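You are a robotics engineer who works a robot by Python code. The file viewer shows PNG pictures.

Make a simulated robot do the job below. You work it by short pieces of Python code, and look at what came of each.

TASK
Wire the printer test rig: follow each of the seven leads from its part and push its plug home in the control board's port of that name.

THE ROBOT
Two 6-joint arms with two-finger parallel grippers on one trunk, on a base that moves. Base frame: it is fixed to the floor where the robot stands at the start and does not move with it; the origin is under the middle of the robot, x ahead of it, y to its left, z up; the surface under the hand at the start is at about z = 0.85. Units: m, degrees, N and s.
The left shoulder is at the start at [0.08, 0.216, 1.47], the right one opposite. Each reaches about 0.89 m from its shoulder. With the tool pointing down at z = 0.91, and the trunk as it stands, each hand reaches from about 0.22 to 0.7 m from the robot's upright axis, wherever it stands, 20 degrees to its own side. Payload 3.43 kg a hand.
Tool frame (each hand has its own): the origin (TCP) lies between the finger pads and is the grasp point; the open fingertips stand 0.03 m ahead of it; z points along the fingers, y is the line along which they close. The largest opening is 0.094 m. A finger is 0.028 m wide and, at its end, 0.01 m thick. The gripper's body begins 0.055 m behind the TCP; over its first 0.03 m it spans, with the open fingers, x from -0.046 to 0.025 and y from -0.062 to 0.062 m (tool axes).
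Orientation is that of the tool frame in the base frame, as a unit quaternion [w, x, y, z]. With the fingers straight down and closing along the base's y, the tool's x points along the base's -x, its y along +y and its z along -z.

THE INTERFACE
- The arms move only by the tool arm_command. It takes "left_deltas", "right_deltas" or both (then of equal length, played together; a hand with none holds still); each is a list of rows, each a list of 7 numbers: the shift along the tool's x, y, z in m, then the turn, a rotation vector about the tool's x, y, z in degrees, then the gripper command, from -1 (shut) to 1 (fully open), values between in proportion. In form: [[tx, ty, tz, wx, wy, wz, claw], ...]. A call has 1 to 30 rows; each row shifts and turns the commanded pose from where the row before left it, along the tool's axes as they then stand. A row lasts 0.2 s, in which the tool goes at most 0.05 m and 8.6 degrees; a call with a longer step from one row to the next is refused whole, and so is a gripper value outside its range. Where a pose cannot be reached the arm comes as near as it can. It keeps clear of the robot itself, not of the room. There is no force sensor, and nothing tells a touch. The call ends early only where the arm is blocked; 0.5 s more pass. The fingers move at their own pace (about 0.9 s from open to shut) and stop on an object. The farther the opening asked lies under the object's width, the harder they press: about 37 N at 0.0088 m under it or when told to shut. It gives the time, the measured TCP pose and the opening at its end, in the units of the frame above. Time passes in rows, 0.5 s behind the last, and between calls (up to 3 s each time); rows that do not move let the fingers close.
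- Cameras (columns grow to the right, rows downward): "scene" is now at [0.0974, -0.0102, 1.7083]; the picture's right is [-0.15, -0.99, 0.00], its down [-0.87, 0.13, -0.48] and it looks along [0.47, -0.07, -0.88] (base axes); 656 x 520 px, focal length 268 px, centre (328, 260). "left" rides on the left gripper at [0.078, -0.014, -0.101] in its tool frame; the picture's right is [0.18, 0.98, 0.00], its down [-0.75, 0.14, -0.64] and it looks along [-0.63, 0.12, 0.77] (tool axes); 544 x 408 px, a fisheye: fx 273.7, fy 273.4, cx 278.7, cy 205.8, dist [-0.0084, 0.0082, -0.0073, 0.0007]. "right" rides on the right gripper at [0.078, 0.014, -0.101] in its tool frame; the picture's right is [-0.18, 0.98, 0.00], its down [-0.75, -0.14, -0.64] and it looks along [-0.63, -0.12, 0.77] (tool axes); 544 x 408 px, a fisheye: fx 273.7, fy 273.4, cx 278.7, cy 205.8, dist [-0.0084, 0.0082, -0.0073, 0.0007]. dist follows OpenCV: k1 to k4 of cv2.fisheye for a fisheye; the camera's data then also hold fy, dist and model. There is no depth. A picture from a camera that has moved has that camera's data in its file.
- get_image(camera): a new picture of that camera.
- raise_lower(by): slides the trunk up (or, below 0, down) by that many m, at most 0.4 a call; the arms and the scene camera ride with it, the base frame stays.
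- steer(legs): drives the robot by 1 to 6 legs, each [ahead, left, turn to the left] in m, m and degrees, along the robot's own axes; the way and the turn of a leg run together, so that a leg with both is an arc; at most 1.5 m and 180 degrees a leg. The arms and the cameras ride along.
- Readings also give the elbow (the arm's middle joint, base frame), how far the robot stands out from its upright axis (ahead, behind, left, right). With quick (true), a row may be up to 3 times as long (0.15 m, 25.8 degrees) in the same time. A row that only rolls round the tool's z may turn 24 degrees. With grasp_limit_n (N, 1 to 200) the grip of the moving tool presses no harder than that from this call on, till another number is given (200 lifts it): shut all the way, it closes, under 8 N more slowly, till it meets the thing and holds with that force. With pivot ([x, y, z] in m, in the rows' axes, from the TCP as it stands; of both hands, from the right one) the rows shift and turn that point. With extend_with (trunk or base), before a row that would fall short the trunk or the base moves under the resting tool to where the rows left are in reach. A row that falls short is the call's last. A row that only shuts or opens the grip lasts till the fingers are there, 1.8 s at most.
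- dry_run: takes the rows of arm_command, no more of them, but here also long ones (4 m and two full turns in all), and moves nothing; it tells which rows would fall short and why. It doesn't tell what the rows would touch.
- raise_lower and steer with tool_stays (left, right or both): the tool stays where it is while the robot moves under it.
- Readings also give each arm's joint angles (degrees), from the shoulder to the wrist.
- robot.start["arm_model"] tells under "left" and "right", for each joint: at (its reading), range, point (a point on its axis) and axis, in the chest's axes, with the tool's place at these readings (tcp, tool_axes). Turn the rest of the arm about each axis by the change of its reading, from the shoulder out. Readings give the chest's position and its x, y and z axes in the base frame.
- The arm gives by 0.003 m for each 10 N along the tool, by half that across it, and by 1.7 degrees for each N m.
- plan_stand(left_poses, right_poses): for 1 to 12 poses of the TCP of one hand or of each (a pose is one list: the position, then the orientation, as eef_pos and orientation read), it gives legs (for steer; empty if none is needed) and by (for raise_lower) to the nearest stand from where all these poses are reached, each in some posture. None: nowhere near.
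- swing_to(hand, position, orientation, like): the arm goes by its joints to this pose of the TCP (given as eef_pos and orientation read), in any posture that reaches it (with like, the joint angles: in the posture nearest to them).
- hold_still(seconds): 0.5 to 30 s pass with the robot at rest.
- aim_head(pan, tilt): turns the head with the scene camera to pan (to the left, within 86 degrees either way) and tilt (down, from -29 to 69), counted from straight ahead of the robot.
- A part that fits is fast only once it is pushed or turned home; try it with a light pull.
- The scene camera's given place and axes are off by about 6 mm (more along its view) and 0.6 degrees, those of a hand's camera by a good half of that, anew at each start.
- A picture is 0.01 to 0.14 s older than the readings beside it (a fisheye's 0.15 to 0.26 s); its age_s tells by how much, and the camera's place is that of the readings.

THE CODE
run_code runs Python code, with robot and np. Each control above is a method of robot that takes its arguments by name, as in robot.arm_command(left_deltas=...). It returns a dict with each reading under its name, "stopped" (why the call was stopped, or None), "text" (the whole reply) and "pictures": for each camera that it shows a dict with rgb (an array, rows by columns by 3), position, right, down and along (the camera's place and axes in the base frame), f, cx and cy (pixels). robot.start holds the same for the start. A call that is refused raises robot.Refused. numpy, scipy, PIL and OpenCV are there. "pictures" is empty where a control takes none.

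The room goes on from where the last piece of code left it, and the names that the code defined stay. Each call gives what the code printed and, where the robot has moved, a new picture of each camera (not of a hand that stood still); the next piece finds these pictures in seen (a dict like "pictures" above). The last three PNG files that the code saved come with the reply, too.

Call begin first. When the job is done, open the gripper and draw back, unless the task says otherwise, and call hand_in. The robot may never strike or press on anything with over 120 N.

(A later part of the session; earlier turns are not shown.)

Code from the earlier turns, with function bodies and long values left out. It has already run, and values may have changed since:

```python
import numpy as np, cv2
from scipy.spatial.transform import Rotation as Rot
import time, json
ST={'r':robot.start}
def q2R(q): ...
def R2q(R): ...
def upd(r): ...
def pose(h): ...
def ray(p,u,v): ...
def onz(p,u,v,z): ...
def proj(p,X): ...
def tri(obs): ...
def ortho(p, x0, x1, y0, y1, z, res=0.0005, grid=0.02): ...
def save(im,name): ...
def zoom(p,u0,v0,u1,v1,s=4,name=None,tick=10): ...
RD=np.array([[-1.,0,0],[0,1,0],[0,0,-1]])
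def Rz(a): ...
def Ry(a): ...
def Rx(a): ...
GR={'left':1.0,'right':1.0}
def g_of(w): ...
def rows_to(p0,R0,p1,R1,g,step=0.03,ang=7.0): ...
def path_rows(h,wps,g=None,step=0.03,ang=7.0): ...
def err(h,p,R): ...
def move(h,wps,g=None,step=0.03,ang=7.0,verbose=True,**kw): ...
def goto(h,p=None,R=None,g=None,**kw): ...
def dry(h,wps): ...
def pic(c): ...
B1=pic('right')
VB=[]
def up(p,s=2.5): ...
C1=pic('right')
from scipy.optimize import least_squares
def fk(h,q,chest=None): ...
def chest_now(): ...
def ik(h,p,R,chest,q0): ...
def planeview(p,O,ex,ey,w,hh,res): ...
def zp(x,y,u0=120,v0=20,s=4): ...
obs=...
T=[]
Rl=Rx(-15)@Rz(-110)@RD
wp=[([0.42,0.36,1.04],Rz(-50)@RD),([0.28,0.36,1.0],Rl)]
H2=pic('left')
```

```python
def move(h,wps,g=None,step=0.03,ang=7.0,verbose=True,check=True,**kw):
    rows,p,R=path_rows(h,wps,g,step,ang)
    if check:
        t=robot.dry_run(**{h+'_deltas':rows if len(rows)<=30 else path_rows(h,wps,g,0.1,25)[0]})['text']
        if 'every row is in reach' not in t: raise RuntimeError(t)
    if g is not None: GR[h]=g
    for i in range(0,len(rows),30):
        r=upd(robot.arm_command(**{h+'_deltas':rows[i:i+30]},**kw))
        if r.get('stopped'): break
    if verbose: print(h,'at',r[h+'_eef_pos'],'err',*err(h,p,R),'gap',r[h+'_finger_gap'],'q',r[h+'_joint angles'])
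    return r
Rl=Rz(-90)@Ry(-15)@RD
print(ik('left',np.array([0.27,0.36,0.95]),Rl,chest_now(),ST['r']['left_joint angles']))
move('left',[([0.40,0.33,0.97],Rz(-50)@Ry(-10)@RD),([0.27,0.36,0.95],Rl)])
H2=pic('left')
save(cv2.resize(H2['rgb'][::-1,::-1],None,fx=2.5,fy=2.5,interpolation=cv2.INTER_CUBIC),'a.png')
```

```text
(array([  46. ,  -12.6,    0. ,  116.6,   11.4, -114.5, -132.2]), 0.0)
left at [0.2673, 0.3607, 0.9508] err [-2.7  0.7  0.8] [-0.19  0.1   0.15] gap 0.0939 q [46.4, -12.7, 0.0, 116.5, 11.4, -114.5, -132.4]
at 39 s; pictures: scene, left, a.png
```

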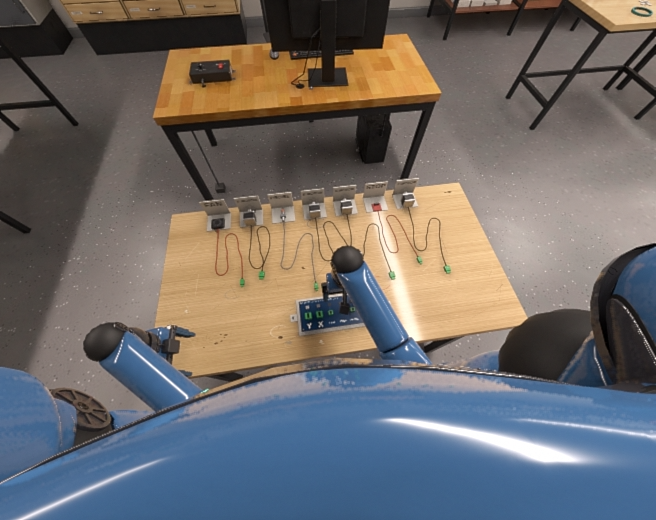

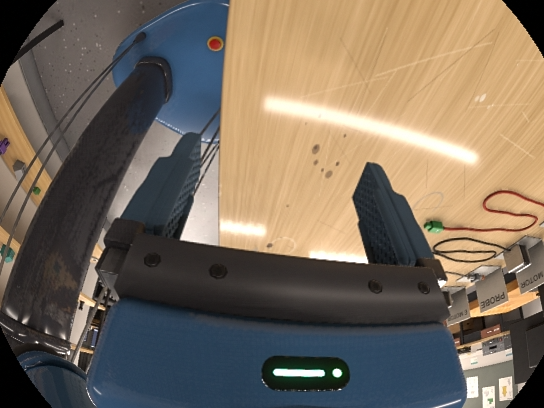

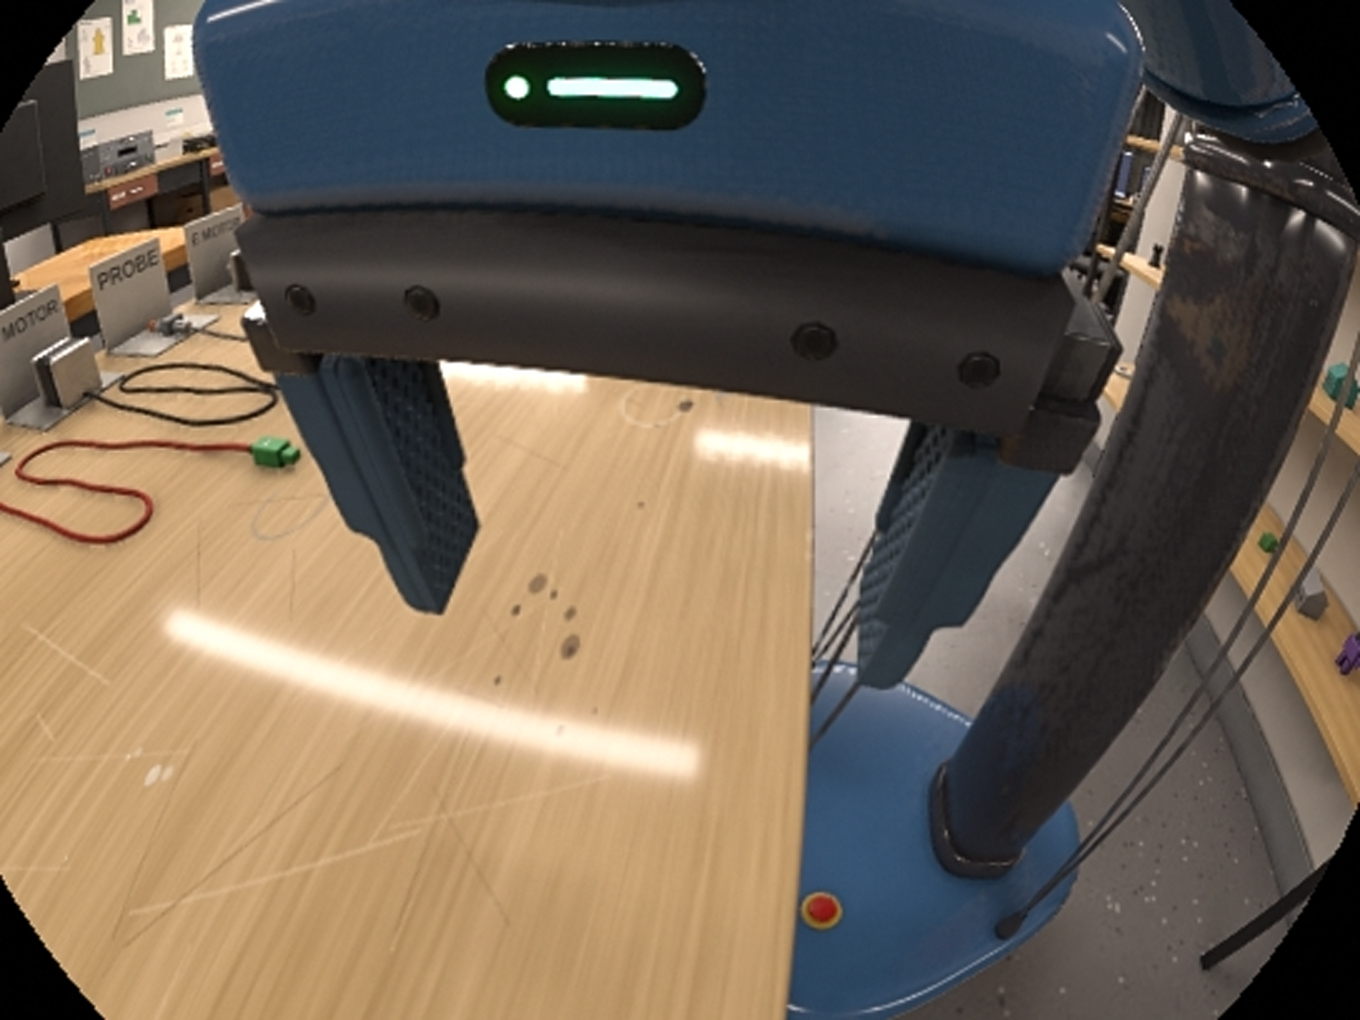

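```python
def ony(p,u,v,y):
    o,d=ray(p,u,v); return o+d*(y-o[1])/d[1]
def onx(p,u,v,x):
    o,d=ray(p,u,v); return o+d*(x-o[0])/d[0]
fl=lambda x,y:(543.5-x/2.5,407.5-y/2.5)
for xy in [(1130,400),(1185,170),(1180,120),(1000,690)]: print(xy,ony(H2,*fl(*xy),0.0).round(3))
print('edge',onz(H2,*fl(810,500),0.85).round(3),onz(H2,*fl(790,1000),0.85).round(3))
for xy in [(790,1005),(900,1010),(1075,840),(830,662)]: print('base',xy,onz(H2,*fl(*xy),0.2).round(3))
S=seen['scene']
zoom(S,130,300,560,400,3,'a.png',20)
for uv in [(147,382),(528,319),(428,345)]: print(uv,onz(S,*uv,0.85).round(3),onz(S,*uv,0.0).round(3))
PL={'FAN':(0.50,0.227),'Y':(0.52,0.159),'PROBE':(0.447,-0.02),'E':(0.505,-0.164),'X':(0.45,-0.293),'STOP':(0.49,-0.407),'Z':(0.445,-0.497)}
AL=50
Rp=Ry(90-AL)@RD
Ri=Rz(90)@Ry(-AL)@RD
print(Rp,Ri)
def ch(dx,dy,hd,z): return np.array([dx,dy,z]),Rz(hd)
for dx in (0,0.08):
  for z in (1.47,1.40,1.33):
    print('dx',dx,'z',z)
    for k,(x,y) in PL.items():
        p=np.array([x+0.006,y,0.851])-Rp@np.array([-0.014,0,0.03])
        print('  ',k,ik('right',p,Rp,ch(dx,0,0,z),[0,40,0,30,0,-100,0]))
    for y in (0.014,-0.2):
        p=np.array([0.344,y+0.004,0.893])-Ri@np.array([-0.014,0,0.03])
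        print('  ins',y,ik('right',p,Ri,ch(dx,0,0,z),[0,0,0,100,-45,-90,90]))
```

```text
(1130, 400) [-0.036  0.     0.86 ]
(1185, 170) [-0.027 -0.     1.042]
(1180, 120) [-0.015  0.     1.076]
(1000, 690) [-0.041 -0.     0.53 ]
edge [0.223 0.192 0.85 ] [0.221 0.414 0.85 ]
base (790, 1005) [0.098 0.248 0.2  ]
base (900, 1010) [-0.037  0.246  0.2  ]
base (1075, 840) [-0.323 -0.012  0.2  ]
base (830, 662) [ 0.07  -0.325  0.2  ]
(147, 382) [0.237 0.504 0.85 ] [0.375 1.014 0.   ]
(528, 319) [ 0.244 -0.692  0.85 ] [ 0.39  -1.368  0.   ]
(428, 345) [ 0.214 -0.343  0.85 ] [ 0.33  -0.673  0.   ]
[[-0.76604444  0.         -0.64278761]
 [ 0.          1.          0.        ]
 [ 0.64278761  0.         -0.76604444]] [[-1.42727521e-16 -1.00000000e+00  1.70096036e-16]
 [-6.42787610e-01  2.22044605e-16  7.66044443e-01]
 [-7.66044443e-01  0.00000000e+00 -6.42787610e-01]]
dx 0 z 1.47
   FAN (array([-38.5,  52.2,   0. ,  12.5,  22.6, -72.7,  34.7]), 100.34)
   Y (array([-32.9,  51.7,   0. ,  12.5,  19.8, -77.1,  29.7]), 87.05)
   PROBE (array([-20.9,  46.1,   0. ,  12.5,  13.3, -94.2,  17.8]), 8.96)
   E (array([ -5.2,  47.3,   0. ,  12.5,   3.3, -94.2,   4.5]), 21.38)
   X (array([   8.5,   36.9,    0. ,   29.3,   -5.7, -105.7,   -8.1]), 0.0)
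   STOP (array([ 19. ,  47.9,   0. ,  12.5, -12. , -91.3, -16.6]), 28.97)
   Z (array([ 28.9,  47.7,   0. ,  12.5, -17.9, -89.4, -24.9]), 26.55)
  ins 0.014 (array([ -9.6, -12.6,   0. ,  95.6,  50.5, -78.2, -89.2]), 0.0)
  ins -0.2 (array([  32.7,   -5.4,    0. ,   88.9,   43.2, -109.8, -117.3]), 0.0)
dx 0 z 1.4
   FAN (array([-38.1,  57.2,   0. ,  12.5,  23. , -82.5,  36.3]), 77.53)
   Y (array([-32.6,  56.7,   0. ,  12.5,  20.2, -87.3,  31.1]), 64.19)
   PROBE (array([ -20.9,   39. ,    0. ,   37.7,   14.8, -115. ,   22.4]), 7.88)
   E (array([  -5.2,   44.7,    0. ,   28.2,    3.6, -112.8,    5.3]), 0.0)
   X (array([   8.6,   41.7,    0. ,   28.2,   -6.1, -115. ,   -8.6]), 28.99)
   STOP (array([  19. ,   52.7,    0. ,   12.5,  -12.4, -102.4,  -17.6]), 3.92)
   Z (array([  28.8,   52.5,    0. ,   12.5,  -18.4, -100.4,  -26.4]), 1.33)
  ins 0.014 (array([ -9.6, -14. ,   0. , 109.5,  49.2, -86.3, -79.6]), 0.0)
  ins -0.2 (array([  32.4,   -8.4,    0. ,  104.2,   47.1, -115. , -107.6]), 11.89)
dx 0 z 1.33
   FAN (array([-37.9,  62.4,   0. ,  12.5,  23.6, -91.9,  38.2]), 58.84)
   Y (array([-32.4,  61.9,   0. ,  12.5,  20.8, -96.9,  32.9]), 45.24)
   PROBE (array([ -21.1,   60.5,    0. ,    2. ,   13.6, -110. ,   18.9]), 39.07)
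   E (array([  -5.2,   61.7,    0. ,    2. ,    3.4, -109.8,    4.8]), 24.99)
   X (array([   8.7,   58.7,    0. ,    2. ,   -5.7, -114. ,   -7.7]), 55.13)
   STOP (array([  19. ,   62.5,    0. ,    2. ,  -12.4, -106.8,  -17.6]), 16.27)
   Z (array([  28.9,   62.3,    0. ,    2. ,  -18.4, -104.9,  -26.3]), 18.94)
  ins 0.014 (array([ -9.6, -12.9,   0. , 121.2,  49.3, -94.7, -69.9]), 0.0)
  ins -0.2 (array([  32.1,  -11.4,    0. ,  118.3,   51.9, -115. ,  -97.7]), 36.7)
dx 0.08 z 1.47
   FAN (array([-42.7,  50.3,   0. ,  12.5,  25.1, -77.5,  37.2]), 66.23)
   Y (array([-36.7,  49.4,   0. ,  12.5,  22.1, -82.6,  32. ]), 50.99)
   PROBE (array([ -24.3,   23. ,    0. ,   53.3,   16.7, -112.8,   25.7]), 0.0)
   E (array([  -6. ,   27.6,    0. ,   45.9,    4.2, -113.2,    6.3]), 0.0)
   X (array([  10. ,   17.2,    0. ,   60.2,   -7.5, -115. ,  -11.1]), 16.49)
   STOP (array([  21.9,   33.3,    0. ,   35.8,  -14.5, -106.5,  -21.3]), 0.0)
   Z (array([  33.1,   33.9,    0. ,   34.7,  -21.1, -102.9,  -31.4]), 0.0)
  ins 0.014 (array([-13.6, -24.5,   0. , 104.5,  51.1, -73.2, -89.1]), 0.0)
  ins -0.2 (array([  42.5,  -15.5,    0. ,   98.1,   38.7, -115. , -125.9]), 1.83)
dx 0.08 z 1.4
   FAN (array([-42.4,  55.3,   0. ,  12.5,  25.4, -87.9,  39.1]), 42.44)
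   Y (array([-36.5,  54.4,   0. ,  12.5,  22.5, -93.3,  33.7]), 26.84)
   PROBE (array([ -23.9,   17.6,    0. ,   70.9,   20.4, -115. ,   30.4]), 48.1)
   E (array([  -6. ,   42.5,    0. ,   22.8,    4.2, -115. ,    5.8]), 45.75)
   X (array([  10.2,   43.1,    0. ,   14.5,   -6.9, -115. ,   -8.8]), 73.11)
   STOP (array([  21.9,   36.8,    0. ,   37.4,  -15.9, -115. ,  -23.1]), 30.53)
   Z (array([  33. ,   29.3,    0. ,   53.8,  -24. , -115. ,  -37.6]), 17.51)
  ins 0.014 (array([-13.6, -26.6,   0. , 118.5,  48.9, -80.9, -79.7]), 0.0)
  ins -0.2 (array([  40.5,  -21.3,    0. ,  115.2,   42.1, -115. , -116.4]), 29.88)
dx 0.08 z 1.33
   FAN (array([-42.2,  60.5,   0. ,  12.5,  26.1, -97.6,  41.3]), 22.51)
   Y (array([ -36.4,   59.5,    0. ,   12.5,   23.2, -103.2,   35.7]), 6.26)
   PROBE (array([ -24.8,   56. ,    0. ,    2. ,   15.8, -115. ,   21. ]), 81.48)
   E (array([  -6.1,   56.8,    0. ,    2. ,    4. , -115. ,    5.3]), 71.62)
   X (array([  10.4,   53.1,    0. ,    2. ,   -6.8, -115. ,   -8.6]), 102.12)
   STOP (array([  22.2,   58.4,    0. ,    2. ,  -14.3, -112.8,  -19.4]), 59.9)
   Z (array([  33.5,   58.7,    0. ,    2. ,  -21. , -109.9,  -29. ]), 58.56)
  ins 0.014 (array([-13.6, -26.2,   0. , 130.9,  48.1, -89.4, -70.1]), 0.0)
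  ins -0.2 (array([  38.8,  -25.1,    0. ,  129.6,   46. , -115. , -106.8]), 54.29)
at 39 s; pictures: a.png
```

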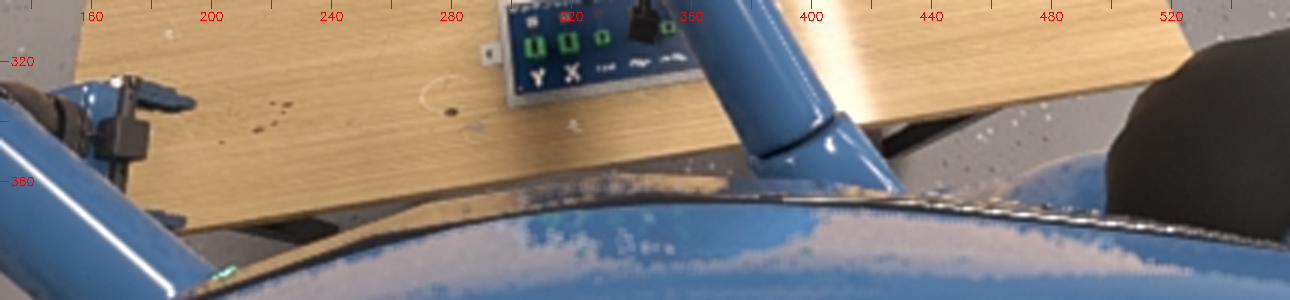

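```python
from scipy.ndimage import map_coordinates, gaussian_filter, gaussian_filter1d
NAMES=['Y','X','FAN','STOP','PROBE','Z','E']; BIG={'Y','X','Z','E'}
def camR(p):
    M=np.array([p['right'],p['down'],p['along']],float).T
    U,_,Vt=np.linalg.svd(M); return U@Vt
def with_pose(p,c,R):
    q=dict(p); q['position']=np.array(c); q['right'],q['down'],q['along']=R[:,0],R[:,1],R[:,2]; return q
def nudge(p,d):
    # d: shift (mm) and turn (deg) in the camera's own axes
    R=camR(p); return with_pose(p,np.array(p['position'])+R@np.array(d[:3])/1000, R@Rot.from_rotvec(np.radians(d[3:6])).as_matrix())
CAL={'right':[],'left':[]}
def snap(h):
    p=pic(h); r=ST['r']; p=dict(p); p['h']=h; p['gap']=r[h+'_finger_gap']; p['tcp']=np.array(r[h+'_eef_pos']); p['Rt']=q2R(r[h+'_orientation']); p['q']=r[h+'_joint angles']; p['chest']=chest_now()
    return p
for p in [B1]+VB+T:
    p=dict(p); p['h']='right'; p['gap']=0.094; CAL['right'].append(p)
# more right views with other orientations
for P_,R_ in [([0.37,-0.10,0.95],Rz(45)@RD),([0.345,-0.05,0.95],Rz(90)@Ry(-5)@RD),([0.345,-0.10,0.95],Rz(90)@Ry(-25)@RD),([0.345,-0.06,0.96],Ri),([0.345,-0.06,0.935],Ri),([0.345,-0.01,0.935],Ri)]:
    goto('right',P_,R_); robot.hold_still(seconds=0.5); CAL['right'].append(snap('right'))
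save(np.vstack([np.hstack([p['rgb'][::-1,::-1] for p in CAL['right'][-6:-3]]),np.hstack([p['rgb'][::-1,::-1] for p in CAL['right'][-3:]])]),'a.png')
```

```text
right at [0.3703, -0.1008, 0.9476] err [ 0.3 -0.8 -2.4] [0.17 0.19 0.03] gap 0.0937 q [-21.5, -6.4, 0.0, 111.6, 0.1, -105.3, -23.4]
right at [0.3449, -0.0487, 0.9486] err [-0.1  1.3 -1.4] [-0.38 -0.08 -0.08] gap 0.0937 q [-29.6, -7.7, 0.0, 113.0, 4.1, -102.9, -59.3]
right at [0.3453, -0.1011, 0.9507] err [ 0.3 -1.1  0.7] [ 0.24 -0.31  0.26] gap 0.0937 q [-5.9, -14.2, 0.0, 115.7, 25.2, -97.7, -80.1]
right at [0.3463, -0.0587, 0.9605] err [1.3 1.3 0.5] [ 0.01  0.07 -0.15] gap 0.0937 q [0.0, -14.3, 0.0, 107.9, 50.1, -92.3, -87.1]
right at [0.345, -0.0605, 0.9352] err [ 0.  -0.5  0.2] [ 0.05  0.03 -0.07] gap 0.0937 q [0.6, -14.2, 0.0, 103.3, 50.1, -89.7, -91.0]
right at [0.3436, -0.0105, 0.9337] err [-1.4 -0.5 -1.3] [-0.17  0.1  -0.22] gap 0.0937 q [-10.3, -13.6, 0.0, 102.5, 49.6, -81.4, -84.0]
at 49 s; pictures: scene, right, a.png
```

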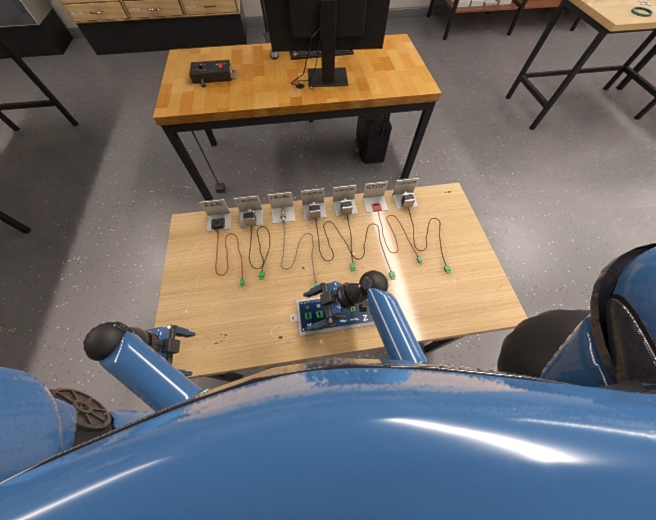

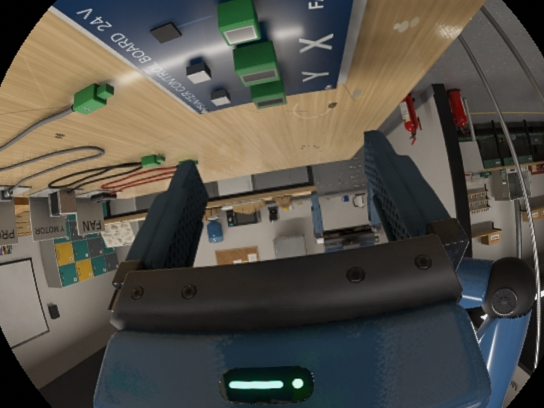

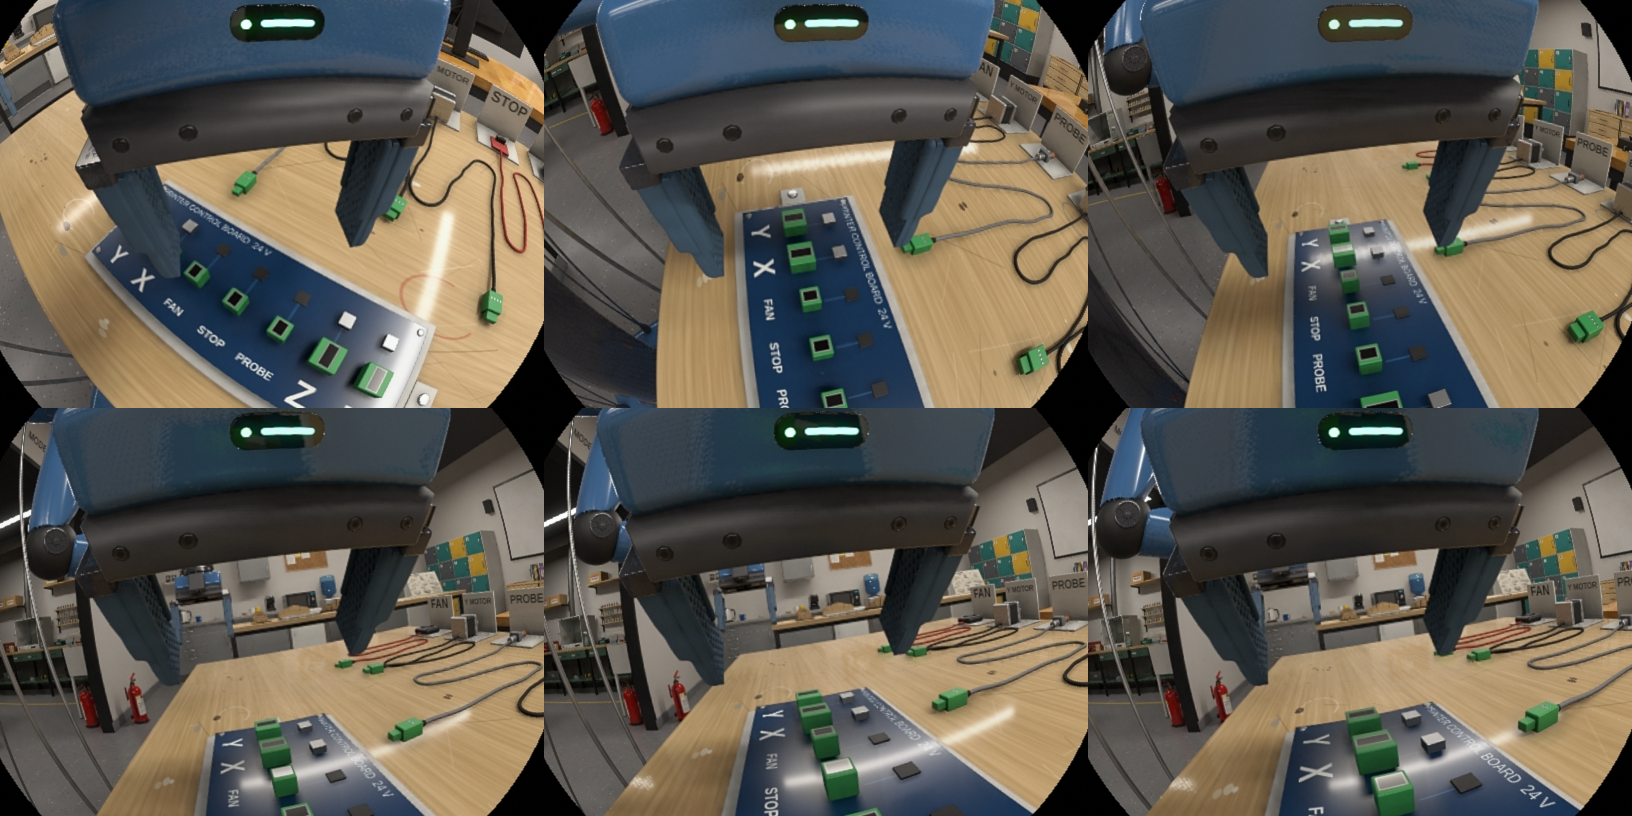

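```python
# board geometry (mm), board frame ~ base frame
G0=dict(xb=344.0,y0=-95.0,zt=876.5,yaw=0.0,pitch=36.0,hb=9.3,hs=6.3,zs=0.0,zp=-14.5,px0=-44.0,px1=54.5,py=134.0,sl=7.4,ss=4.4,sw=3.4)
def Bmat(G): return np.array([G['xb'],G['y0'],G['zt']])/1000, Rz(G['yaw'])
def port_local(G,n): return np.array([0,(3-NAMES.index(n))*G['pitch'],0 if n in BIG else G['zs']])
def port_pos(G,n):
    o,R=Bmat(G); return o+R@port_local(G,n)/1000
def box_segs(c,h):
    S=[]
    for a in range(3):
        b,d=(a+1)%3,(a+2)%3
        for sb in(-1,1):
            for sd in(-1,1):
                p=np.array(c,float); p[b]+=sb*h[b]; p[d]+=sd*h[d]
                e=np.zeros(3); e[a]=h[a]
                n1=np.zeros(3); n1[b]=sb; n2=np.zeros(3); n2[d]=sd
                S.append((p-e,p+e,n1,n2))
    return S
UP=np.array([0,0,1.])
def rect_segs(x0,x1,y0,y1,z):
    c=[np.array(v,float) for v in((x0,y0,z),(x1,y0,z),(x1,y1,z),(x0,y1,z))]
    return [(c[i],c[(i+1)%4],UP,UP) for i in range(4)]
def board_segs(G):
    S=[];K=[];boxes=[]
    for n in NAMES:
        c=port_local(G,n); hh=G['hb'] if n in BIG else G['hs']; hz=(c[2]-G['zp'])/2
        bx=(c-[0,0,hz],np.array([hh,hh,hz])); boxes.append(bx)
        s=box_segs(*bx); S+=s; K+=[('g',n)]*12
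        sl=G['sl'] if n in BIG else G['ss']
        S+=rect_segs(-sl,sl,c[1]-G['sw'],c[1]+G['sw'],c[2]); K+=[('s',n)]*4
    S+=rect_segs(G['px0'],G['px1'],-G['py'],G['py'],G['zp']); K+=[('p','')]*4
    return S,K,boxes
def occl(o,P,boxes,eps=0.3):
    hid=np.zeros(len(P),bool); D=P-o
    for c,h in boxes:
        h=h-eps
        with np.errstate(divide='ignore',invalid='ignore'):
            t1=(c-h-o)/D; t2=(c+h-o)/D
        tn=np.minimum(t1,t2).max(1); tf=np.maximum(t1,t2).min(1)
        hid|=(tn<tf)&(tn<0.999)&(tf>0)
    return hid
def hand_boxes(gap):
    g=gap*500
    B=[(np.array([-10,0,-90.]),np.array([38,66,38.]))]
    for s in(-1,1):
        B.append((np.array([0,s*(g+5.5),17.]),np.array([15,6.5,14.5])))
        B.append((np.array([0,s*(g+9),-26.]),np.array([15,10,30.])))
    return B
CAMT={'right':(np.array([0.078,0.014,-0.101]),None),'left':(np.array([0.078,-0.014,-0.101]),None)}
for h in CAMT:
    p=robot.start['pictures'][h]; Rt=q2R(robot.start[h+'_orientation']); CAMT[h]=(CAMT[h][0],Rt.T@camR(p))
def tool_of(p):
    c,Rc=CAMT[p['h']]; Rt=camR(p)@Rc.T; return np.array(p['position'])-Rt@c,Rt
def selfmask(p,W,pr=None):
    t,Rt=tool_of(p); o=(np.array(p['position'])-t)@Rt*1000; P=(W-t)@Rt*1000
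    return occl(o,P,hand_boxes(p['gap']),-1.0)
def samples(p,S,O,R,boxes,step=4.0,extra=None,margin=0.12):
    # choose visible sample points; returns seg index, t
    o=(np.array(p['position'])-O)@R*1000
    I=[];Tt=[];inner=[]
    for i,(a,b,n1,n2) in enumerate(S):
        v=o-(a+b)/2; v=v/np.linalg.norm(v); f1,f2=n1@v,n2@v
        if max(f1,f2)<0.06: continue
        ts=np.linspace(0,1,9); uv=proj(p,O+(a+ts[:,None]*(b-a))@R.T/1000); L=np.linalg.norm(np.diff(uv,axis=0),axis=1).sum()
        n=int(min(L/step,40))
        if n<1: continue
        m=min(0.3,max(margin,2.0/L)) if L<60 else 0.02
        for t in (np.linspace(m,1-m,n) if n>1 else [0.5]): I.append(i);Tt.append(t);inner.append(min(f1,f2)>0.06 and n1@n2<0.5)
    I=np.array(I);Tt=np.array(Tt);inner=np.array(inner)
    A=np.array([s[0] for s in S])[I];B=np.array([s[1] for s in S])[I]
    P=A+(B-A)*Tt[:,None]; W=O+P@R.T/1000; uv=proj(p,W)
    ok=~occl(o,P,boxes)&~selfmask(p,W)&(uv[:,0]>6)&(uv[:,0]<537)&(uv[:,1]>6)&(uv[:,1]<401)&(np.hypot(uv[:,0]-p['cx'],uv[:,1]-p['cy'])<285)
    if extra is not None: ok&=~extra(W)
    d=proj(p,O+(P+(B-A)*0.01)@R.T/1000)-uv; d/=np.linalg.norm(d,axis=1)[:,None]
    return I[ok],Tt[ok],uv[ok],np.stack([-d[ok,1],d[ok,0]],1),inner[ok]
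def seek(p,uv,nr,rad,sig=None):
    im=p['rgb'].astype(np.float32)
    s=np.arange(-rad-1.5,rad+1.51,0.25); tg=np.stack([nr[:,1],-nr[:,0]],1)
    prof=0
    for k in(-1,0,1):
        q=(uv[:,None]+s[None,:,None]*nr[:,None]+k*tg[:,None]).astype(np.float32)
        prof=prof+cv2.remap(im,q[...,0],q[...,1],cv2.INTER_CUBIC)/3
    g=np.linalg.norm(gaussian_filter1d(prof,2.0,axis=1,order=1),axis=2)*4
    w=np.exp(-0.5*(s/(sig or rad*0.8))**2)
    pk=np.zeros_like(g,bool); pk[:,1:-1]=(g[:,1:-1]>=g[:,2:])&(g[:,1:-1]>g[:,:-2]); pk&=(abs(s)<=rad)
    sc=np.where(pk,np.minimum(g,40)*w,0); j=np.clip(sc.argmax(1),1,len(s)-2); ii=np.arange(len(uv))
    a,b,c=g[ii,j-1],g[ii,j],g[ii,j+1]
    off=s[j]+0.25*np.clip(0.5*(a-c)/np.minimum(a-2*b+c,-1e-6),-1,1)
    return off,np.where(sc.max(1)>0,b,0)
def segpts(S,I,Tt,O,R):
    A=np.array([s[0] for s in S])[I];B=np.array([s[1] for s in S])[I]
    return O+(A+(B-A)*Tt[:,None])@R.T/1000
def coarse(p,G,rad=10,extra=None):
    S,K,bx=board_segs(G);O,R=Bmat(G)
    I,Tt,uv,nr,inner=samples(p,S,O,R,bx,3,extra)
    im=cv2.GaussianBlur(p['rgb'].astype(np.float32),(0,0),1.0)
    gx=cv2.Sobel(im,cv2.CV_32F,1,0)/8; gy=cv2.Sobel(im,cv2.CV_32F,0,1)/8
    best=(-1,0,0)
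    for du in range(-rad,rad+1):
        for dv in range(-rad,rad+1):
            u=np.clip(np.round(uv[:,0]+du).astype(int),0,543); v=np.clip(np.round(uv[:,1]+dv).astype(int),0,407)
            sc=np.minimum(np.linalg.norm(gx[v,u]*nr[:,:1]+gy[v,u]*nr[:,1:],axis=1),25).mean()
            if sc>best[0]: best=(sc,du,dv)
    dist=np.median(np.linalg.norm(segpts(S,I,Tt,O,R)-p['position'],axis=1))*1000
    return np.array([-best[1]*dist/274,-best[2]*dist/274,0,0,0,0.]),best
def meas_board(pc,G,rad,extra=None):
    S,K,bx=board_segs(G);O,R=Bmat(G)
    I,Tt,uv,nr,inner=samples(pc,S,O,R,bx,4,extra)
    off,gm=seek(pc,uv,nr,rad); ok=gm>6
    w=np.where(inner,0.5,1.0)*np.minimum(gm/20,1)
    return I[ok],Tt[ok],(uv+off[:,None]*nr)[ok],nr[ok],w[ok]
def fit_board(p,G,prior=(1.5,0.3),extra=None,crad=8,d0=None):
    S,K,bx=board_segs(G);O,R=Bmat(G)
    d=coarse(p,G,crad,extra)[0] if d0 is None else np.array(d0,float)
    sg=np.array([prior[0]]*3+[prior[1]]*3)
    for rad in(3,2.5,1.5,1.2):
        I,Tt,m,nr,w=meas_board(nudge(p,d),G,rad,extra); W=segpts(S,I,Tt,O,R)
        f=lambda x:np.r_[((proj(nudge(p,x),W)-m)*nr).sum(1)*w/0.5,x/sg]
        s=least_squares(f,d,loss='soft_l1'); d=s.x
    res=((proj(nudge(p,d),W)-m)*nr).sum(1)
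    return nudge(p,d),d,float(np.median(abs(res))),len(res)
def overlay(p,items,box,s=5,col=None):
    u0,v0,u1,v1=box
    im=np.ascontiguousarray(cv2.resize(p['rgb'][v0:v1,u0:u1],None,fx=s,fy=s,interpolation=cv2.INTER_CUBIC))
    for (S,O,R,bx,c) in items:
        I,Tt,uv,nr,inner=samples(p,S,O,R,bx,1.5,margin=0.02)
        for a in uv: cv2.circle(im,(int((a[0]-u0+.5)*s),int((a[1]-v0+.5)*s)),1,c,-1)
    return im
def bitem(G):
    S,K,bx=board_segs(G);O,R=Bmat(G); return (S,O,R,bx,(255,0,0))
t0=time.time(); DD=[]
for p in CAL['right']:
    pc,d,e,n=fit_board(p,G0,(3,0.7)); DD.append(d); print(d.round(2),round(e,2),n)
print(time.time()-t0)
save(overlay(nudge(CAL['right'][5],DD[5]),[bitem(G0)],(80,0,480,200),4),'a.png')
save(overlay(nudge(CAL['right'][-1],DD[-1]),[bitem(G0)],(130,0,370,130),6),'b.png')
```

```text
[-1.11  1.12 -0.48  0.07  0.09  0.23] 0.32 374
[-3.55  1.77  2.68  0.35  0.74  0.28] 0.38 383
[-0.71  1.01  0.5   0.31  0.12  0.33] 0.44 406
[-0.19 -0.57  1.22  0.3  -0.3   0.1 ] 0.36 391
[-0.69  0.88 -0.84  0.4  -0.21 -0.01] 0.4 419
[0.48 0.65 0.21 0.39 0.15 0.27] 0.34 398
[-1.13 -0.69 -1.88  0.26 -0.03  0.26] 0.45 382
[-3.13 -2.76 -1.67 -0.05  0.15  0.39] 0.39 412
[-1.55 -3.9   0.34  0.06  0.16  0.35] 0.33 369
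[ 0.86 -1.9  -3.29 -0.62 -0.07  0.19] 0.42 346
[ 2.02 -1.66  0.3   0.26  0.17  0.3 ] 0.37 403
[-0.36 -0.43  0.74  0.22  0.08  0.12] 0.37 403
[-3.32  1.8   0.43  0.52  0.26  0.59] 0.32 284
[-1.48 -1.46  0.35 -0.28  0.2   0.17] 0.25 220
[-1.35 -3.89  0.57 -0.5   0.3  -0.  ] 0.31 217
[-2.79 -1.74  2.79 -0.05  0.29  0.49] 0.44 156
[-4.01 -2.68  2.75 -0.54  0.53  0.76] 0.25 195
[-3.1  -2.99  1.48 -0.13  0.18  0.86] 0.43 174
3.498965263366699
at 49 s; pictures: a.png, b.png
```

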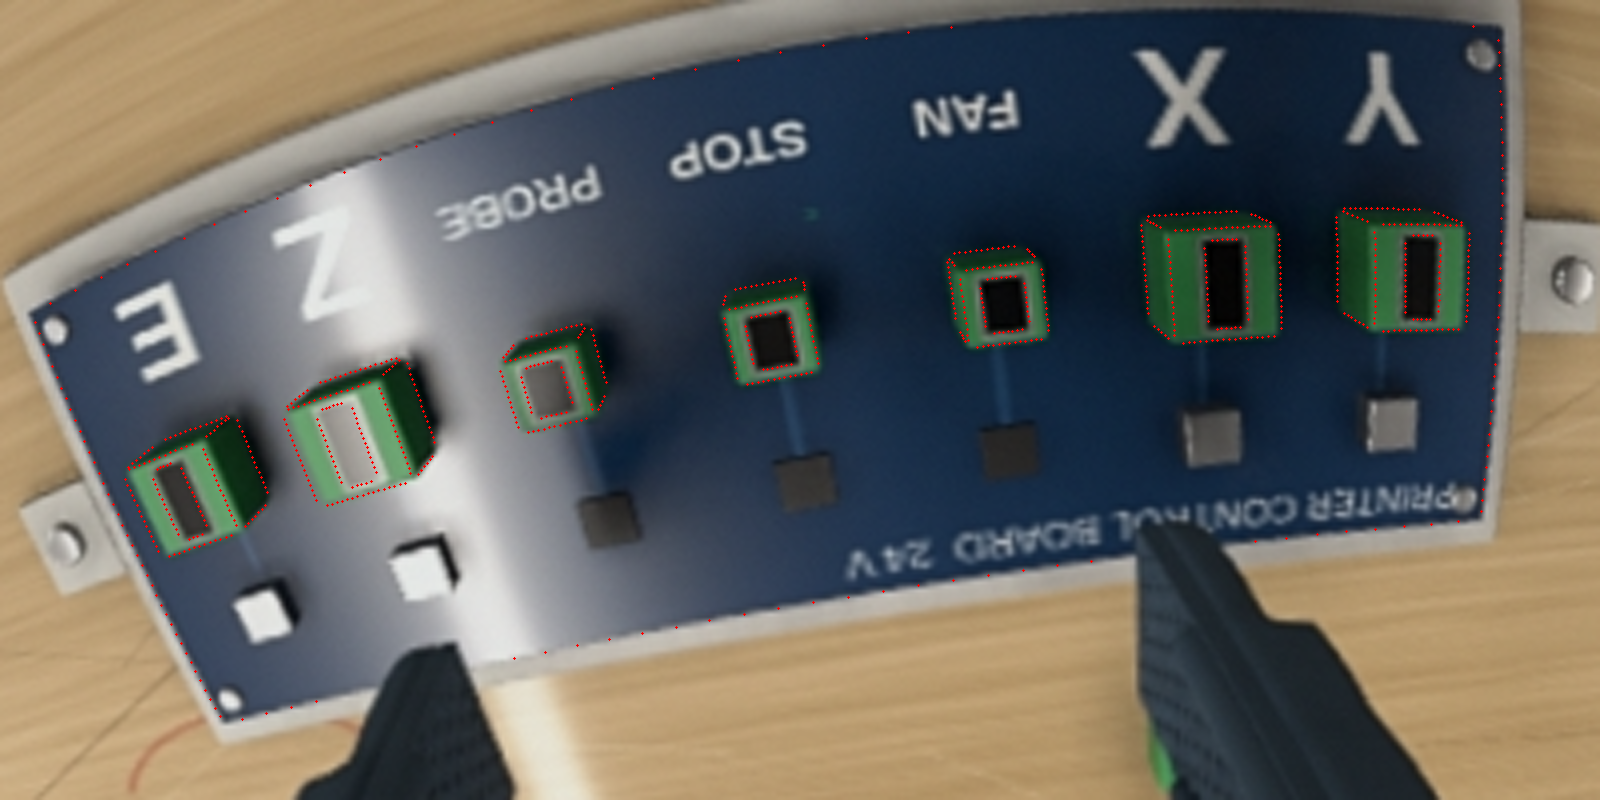

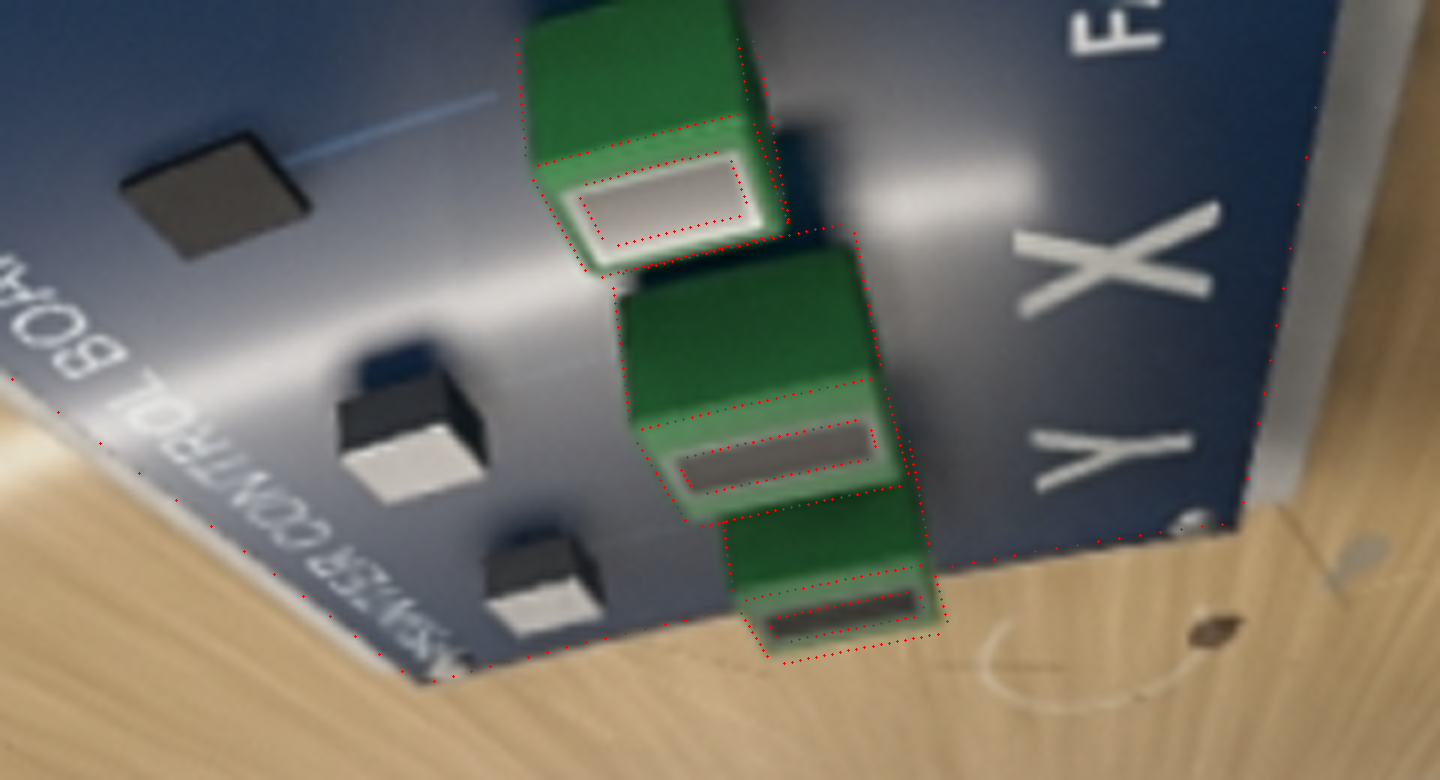

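```python
move('right',[([0.345,-0.06,0.98],Ri),([0.42,-0.36,1.0],Ry(-15)@RD)])
move('left',[([0.36,0.25,0.97],Rz(-40)@Ry(-10)@RD)])
for P_,R_ in [([0.38,0.0,0.95],RD),([0.37,-0.09,0.94],RD),([0.39,-0.09,0.97],Ry(-10)@RD),([0.37,-0.06,0.95],Rz(-45)@Ry(-10)@RD),([0.345,-0.10,0.95],Rz(-90)@Ry(-15)@RD),([0.33,-0.05,0.95],Rz(-75)@Ry(-40)@RD)]:
    goto('left',P_,R_); robot.hold_still(seconds=0.5); CAL['left'].append(snap('left'))
def obs_pose(n,hd=-65,tilt=40,off=(-0.16,0.10,0.085)):
    R=Rz(hd)@Ry(-tilt)@RD; c=port_pos(G0,n)+np.array(off); return c-R@CAMT['left'][0],R
for n in NAMES:
    p,R=obs_pose(n)
    for dx in (-0.05,0,0.08):
        print(n,dx,p.round(3),ik('left',p,R,ch(dx,0,0,1.47),ST['r']['left_joint angles']))
print(dry('left',[obs_pose('Y'),obs_pose('FAN'),obs_pose('PROBE'),obs_pose('E')]))
```

```text
right at [0.4212, -0.3616, 0.999] err [ 1.2 -1.6 -1. ] [-0.03  0.05  0.23] gap 0.0937 q [26.8, -3.2, 0.0, 116.6, 6.9, -99.9, -25.0]
left at [0.3588, 0.25, 0.9692] err [-1.2  0.  -0.8] [ 0.17  0.17 -0.14] gap 0.0939 q [12.7, -14.6, 0.0, 122.4, 7.9, -101.6, -50.9]
left at [0.3804, 0.0019, 0.949] err [ 0.4  1.9 -1. ] [ 0.11 -0.34 -0.23] gap 0.0939 q [-35.7, 2.2, 0.0, 102.7, -0.3, -104.8, 35.4]
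left at [0.3705, -0.0905, 0.9423] err [ 0.5 -0.5  2.3] [0.   0.11 0.23] gap 0.0939 q [-46.4, 10.6, 0.0, 91.0, 0.3, -101.6, 46.6]
left at [0.3901, -0.0903, 0.9702] err [ 0.1 -0.3  0.2] [-0.12  0.02  0.1 ] gap 0.0939 q [-48.2, 9.3, 0.0, 97.2, -7.5, -99.7, 46.6]
left at [0.3685, -0.0595, 0.9505] err [-1.5  0.5  0.5] [-0.03  0.07 -0.21] gap 0.0939 q [-43.4, 1.5, 0.0, 102.9, 0.3, -94.5, -1.7]
left at [0.3457, -0.0994, 0.9499] err [ 0.7  0.6 -0.1] [-0.11 -0.16  0.02] gap 0.0939 q [-44.6, 2.7, 0.0, 100.7, 10.7, -92.5, -44.0]
left at [0.3301, -0.051, 0.9496] err [ 0.1 -1.  -0.4] [0.17 0.31 0.29] gap 0.0939 q [-33.0, -15.6, 0.0, 111.7, 27.7, -67.0, -45.8]
Y -0.05 [0.249 0.006 0.934] (array([-28.8, -26.8,   0. , 116.5,  26.4, -58.5, -43.8]), 0.0)
Y 0 [0.249 0.006 0.934] (array([-38.4, -33.5,   0. , 120. ,  21.6, -51.7, -34.8]), 0.0)
Y 0.08 [0.249 0.006 0.934] (array([-69.4, -41.5,   0. , 123.1,  -4.2, -41.8,   6.5]), 0.0)
X -0.05 [ 0.249 -0.03   0.934] (array([-37.6, -23.6,   0. , 114.5,  20.9, -56.1, -33.7]), 0.0)
X 0 [ 0.249 -0.03   0.934] (array([-47.9, -29.5,   0. , 118. ,  14.1, -50.6, -22.3]), 0.0)
X 0.08 [ 0.249 -0.03   0.934] (array([-74.9, -35.9,   0. , 121.1,  -8.9, -45.9,  13.9]), 0.0)
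FAN -0.05 [ 0.249 -0.066  0.934] (array([-44.7, -19.8,   0. , 111.9,  15.8, -54.9, -25.1]), 0.0)
FAN 0 [ 0.249 -0.066  0.934] (array([-54.9, -25. ,   0. , 115.4,   8.3, -51.1, -13. ]), 0.0)
FAN 0.08 [ 0.249 -0.066  0.934] (array([-78.2, -30.2,   0. , 118.4, -11.1, -49.5,  17.5]), 0.0)
STOP -0.05 [ 0.249 -0.102  0.934] (array([-50.4, -15.6,   0. , 108.7,  11.5, -54.6, -18. ]), 0.0)
STOP 0 [ 0.249 -0.102  0.934] (array([-60.1, -20.1,   0. , 112.1,   4. , -52.2,  -6.2]), 0.0)
STOP 0.08 [ 0.249 -0.102  0.934] (array([-80.3, -24.5,   0. , 115.1, -12.4, -52.2,  19.5]), 0.0)
PROBE -0.05 [ 0.249 -0.138  0.934] (array([-55. , -11.1,   0. , 104.8,   7.9, -54.4, -12.3]), 0.0)
PROBE 0 [ 0.249 -0.138  0.934] (array([-64.1, -15.1,   0. , 108.3,   0.8, -53.2,  -1.2]), 0.0)
PROBE 0.08 [ 0.249 -0.138  0.934] (array([-81.8, -18.9,   0. , 111.2, -13.2, -54.3,  20.8]), 0.0)
Z -0.05 [ 0.249 -0.174  0.934] (array([-58.8,  -6.3,   0. , 100.4,   4.9, -54.3,  -7.7]), 0.0)
Z 0 [ 0.249 -0.174  0.934] (array([-67.1,  -9.9,   0. , 103.8,  -1.7, -53.9,   2.6]), 0.0)
Z 0.08 [ 0.249 -0.174  0.934] (array([-82.8, -13.2,   0. , 106.7, -13.8, -55.7,  21.7]), 0.0)
E -0.05 [ 0.249 -0.21   0.934] (array([-61.8,  -1.4,   0. ,  95.2,   2.5, -53.9,  -3.9]), 0.0)
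E 0 [ 0.249 -0.21   0.934] (array([-69.6,  -4.7,   0. ,  98.7,  -3.6, -54.2,   5.7]), 0.0)
E 0.08 [ 0.249 -0.21   0.934] (array([-83.7,  -7.6,   0. , 101.6, -14.3, -56.4,  22.6]), 0.0)
left hand would fall short: row 3, 4 (row 3: the arm would meet the robot's body; short by 0.015 m and 0.0 degrees; no clear posture reaches the last pose from here; it does with the base -0.1 m ahead and 0.0 to the left; it does with the tool turned by [-10.0, 21.0, -19.0] degrees about the base axes; with extend_with the robot looks for a place from which the rows are in reach)
at 68 s; pictures: scene, right, left
```

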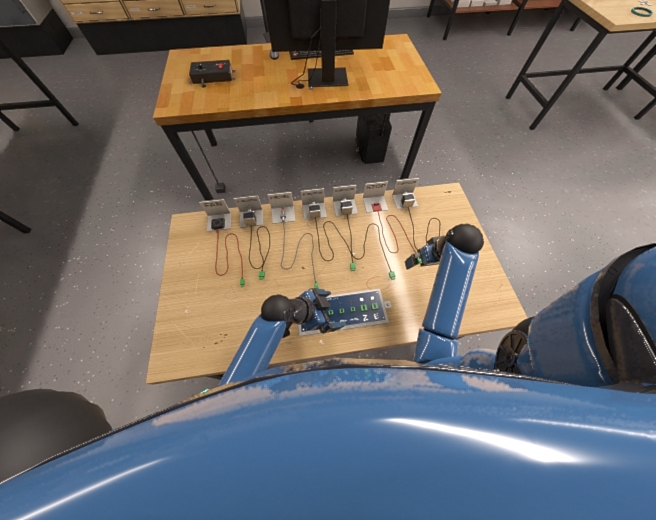

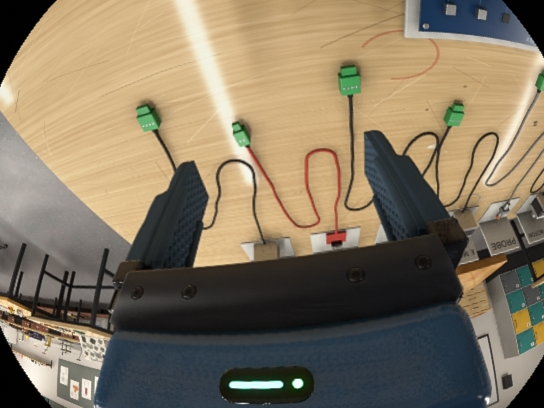

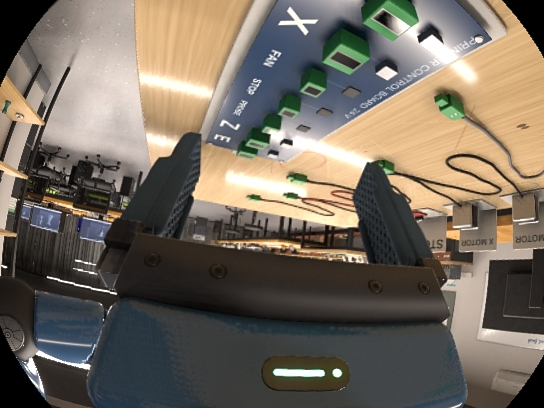

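```python
for n in ('X','Y'):
    goto('left',*obs_pose(n),g=-0.95); robot.hold_still(seconds=1.0); CAL['left'].append(snap('left'))
ALLV=CAL['right']+CAL['left']
DD=[fit_board(p,G0,(3,0.7),crad=12)[1] for p in ALLV]
GK=list(G0.keys())
def BA(views,DD,G,rads=(2.5,1.5,1.2)):
    G=dict(G); DD=[np.array(d) for d in DD]; M={'right':np.zeros(6),'left':np.zeros(6)}
    for rad in rads:
        ms=[meas_board(nudge(p,d),G,rad) for p,d in zip(views,DD)]
        x=np.r_[[G[k] for k in GK],M['right'],M['left'],np.concatenate(DD)]; ng=len(GK)
        def f(x):
            g=dict(zip(GK,x[:ng])); S,K,bx=board_segs(g);O,R=Bmat(g); out=[]
            SA=np.array([s[0] for s in S]);SB=np.array([s[1] for s in S])
            mm={'right':x[ng:ng+6],'left':x[ng+6:ng+12]}
            for i,(p,(I,Tt,m,nr,w)) in enumerate(zip(views,ms)):
                d=x[ng+12+6*i:ng+18+6*i]
                W=O+(SA[I]+(SB-SA)[I]*Tt[:,None])@R.T/1000
                r=((proj(nudge(p,d),W)-m)*nr).sum(1)*w/0.6
                out.append(np.sign(r)*np.sqrt(2*(np.sqrt(1+r*r)-1)))
                out.append((d-mm[p['h']])/np.array([0.8]*3+[0.15]*3))
            out.append(x[ng:ng+12]/np.array(([3]*3+[0.4]*3)*2))
            return np.concatenate(out)
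        s=least_squares(f,x,max_nfev=8); x=s.x
        G=dict(zip(GK,map(float,x[:ng]))); M={'right':x[ng:ng+6],'left':x[ng+6:ng+12]}; DD=list(x[ng+12:].reshape(-1,6))
        print(rad,s.cost,{k:round(v,2) for k,v in G.items()},M['right'].round(2),M['left'].round(2))
    return G,M,DD
t0=time.time()
G,MNT,DD=BA(ALLV,DD,G0)
print(time.time()-t0)
for p,d in zip(ALLV,DD): print(p['h'],(d-MNT[p['h']]).round(2))
save(overlay(nudge(ALLV[-1],DD[-1]),[bitem(G)],(280,0,540,200),5),'a.png')
save(overlay(nudge(ALLV[17],DD[17]),[bitem(G)],(130,0,370,130),6),'b.png')
```

```text
left at [0.2483, -0.0303, 0.9323] err [-1.1 -0.2 -2. ] [ 0.13  0.03 -0.41] gap 0.0024 q [-48.2, -29.6, 0.0, 117.9, 14.1, -50.6, -22.5]
left at [0.2472, 0.0062, 0.9362] err [-2.2  0.3  1.9] [ 0.05 -0.08  0.05] gap 0.0024 q [-39.0, -33.6, 0.0, 120.6, 20.9, -51.9, -33.8]
2.5 2608.161296286372 {'xb': 343.31, 'y0': -95.38, 'zt': 874.52, 'yaw': -0.2, 'pitch': 35.81, 'hb': 9.11, 'hs': 6.17, 'zs': 0.08, 'zp': -13.46, 'px0': -44.45, 'px1': 54.31, 'py': 133.95, 'sl': 7.41, 'ss': 4.44, 'sw': 3.35} [-1.66 -3.32  0.16 -0.26  0.1   0.43] [-0.88 -1.71 -2.45 -0.06 -0.25  0.13]
1.5 1449.8472207834861 {'xb': 343.34, 'y0': -95.25, 'zt': 874.45, 'yaw': -0.17, 'pitch': 35.86, 'hb': 9.14, 'hs': 6.2, 'zs': -0.04, 'zp': -13.23, 'px0': -44.6, 'px1': 54.33, 'py': 134.13, 'sl': 7.34, 'ss': 4.38, 'sw': 3.31} [-1.63 -3.29 -0.25 -0.31  0.13  0.42] [-0.92 -1.56 -3.1  -0.07 -0.23  0.14]
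1.2 1015.9348317652649 {'xb': 343.33, 'y0': -95.17, 'zt': 874.41, 'yaw': -0.13, 'pitch': 35.85, 'hb': 9.15, 'hs': 6.19, 'zs': -0.07, 'zp': -13.17, 'px0': -44.63, 'px1': 54.32, 'py': 134.13, 'sl': 7.31, 'ss': 4.36, 'sw': 3.27} [-1.6  -3.31 -0.28 -0.32  0.16  0.38] [-1.03 -1.57 -3.31 -0.07 -0.19  0.13]
35.14504933357239
right [-0.15  1.74 -0.49 -0.05 -0.07 -0.05]
right [-0.78  1.39  1.9  -0.08  0.01 -0.1 ]
right [ 0.18  0.81  0.66 -0.07  0.03  0.06]
right [-0.72 -0.34  1.33  0.01  0.01  0.05]
right [-0.3   0.64 -0.66 -0.01 -0.2  -0.1 ]
right [ 1.72  0.55  0.26  0.02 -0.06 -0.  ]
right [-0.64 -0.75 -1.32  0.03 -0.01  0.04]
right [-1.99 -1.35 -1.33  0.06 -0.03  0.07]
right [-0.57 -2.65  0.64  0.15 -0.01  0.08]
right [ 0.14  0.79 -2.76 -0.13  0.05  0.07]
right [ 3.28 -1.32  0.42  0.05 -0.03 -0.02]
right [ 0.66 -0.17  0.91 -0.04 -0.08 -0.13]
right [-0.4   1.4   0.27  0.1  -0.09 -0.01]
right [ 0.21  0.45  0.49 -0.09  0.13  0.02]
right [ 0.49 -0.94 -0.21 -0.09  0.15 -0.  ]
right [-0.2   0.21  0.2   0.03  0.07 -0.03]
right [-0.46  0.43  0.04  0.02  0.02  0.06]
right [-0.6  -1.1  -0.37  0.06  0.12  0.04]
left [-0.4   1.78 -1.21  0.06 -0.1  -0.12]
left [ 0.26 -1.32  0.82 -0.14  0.27  0.11]
left [-0.47 -2.03  0.75 -0.27  0.3   0.15]
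left [ 0.46  0.68 -2.32 -0.   -0.19 -0.1 ]
left [-0.74  0.45  0.13  0.07 -0.12 -0.04]
left [-0.41  0.08  4.33  0.17 -0.03  0.17]
left [ 0.99 -0.09 -1.1   0.05 -0.05 -0.11]
left [ 0.24  0.34 -1.65  0.05 -0.12 -0.04]
at 72 s; pictures: scene, left, a.png, b.png
```

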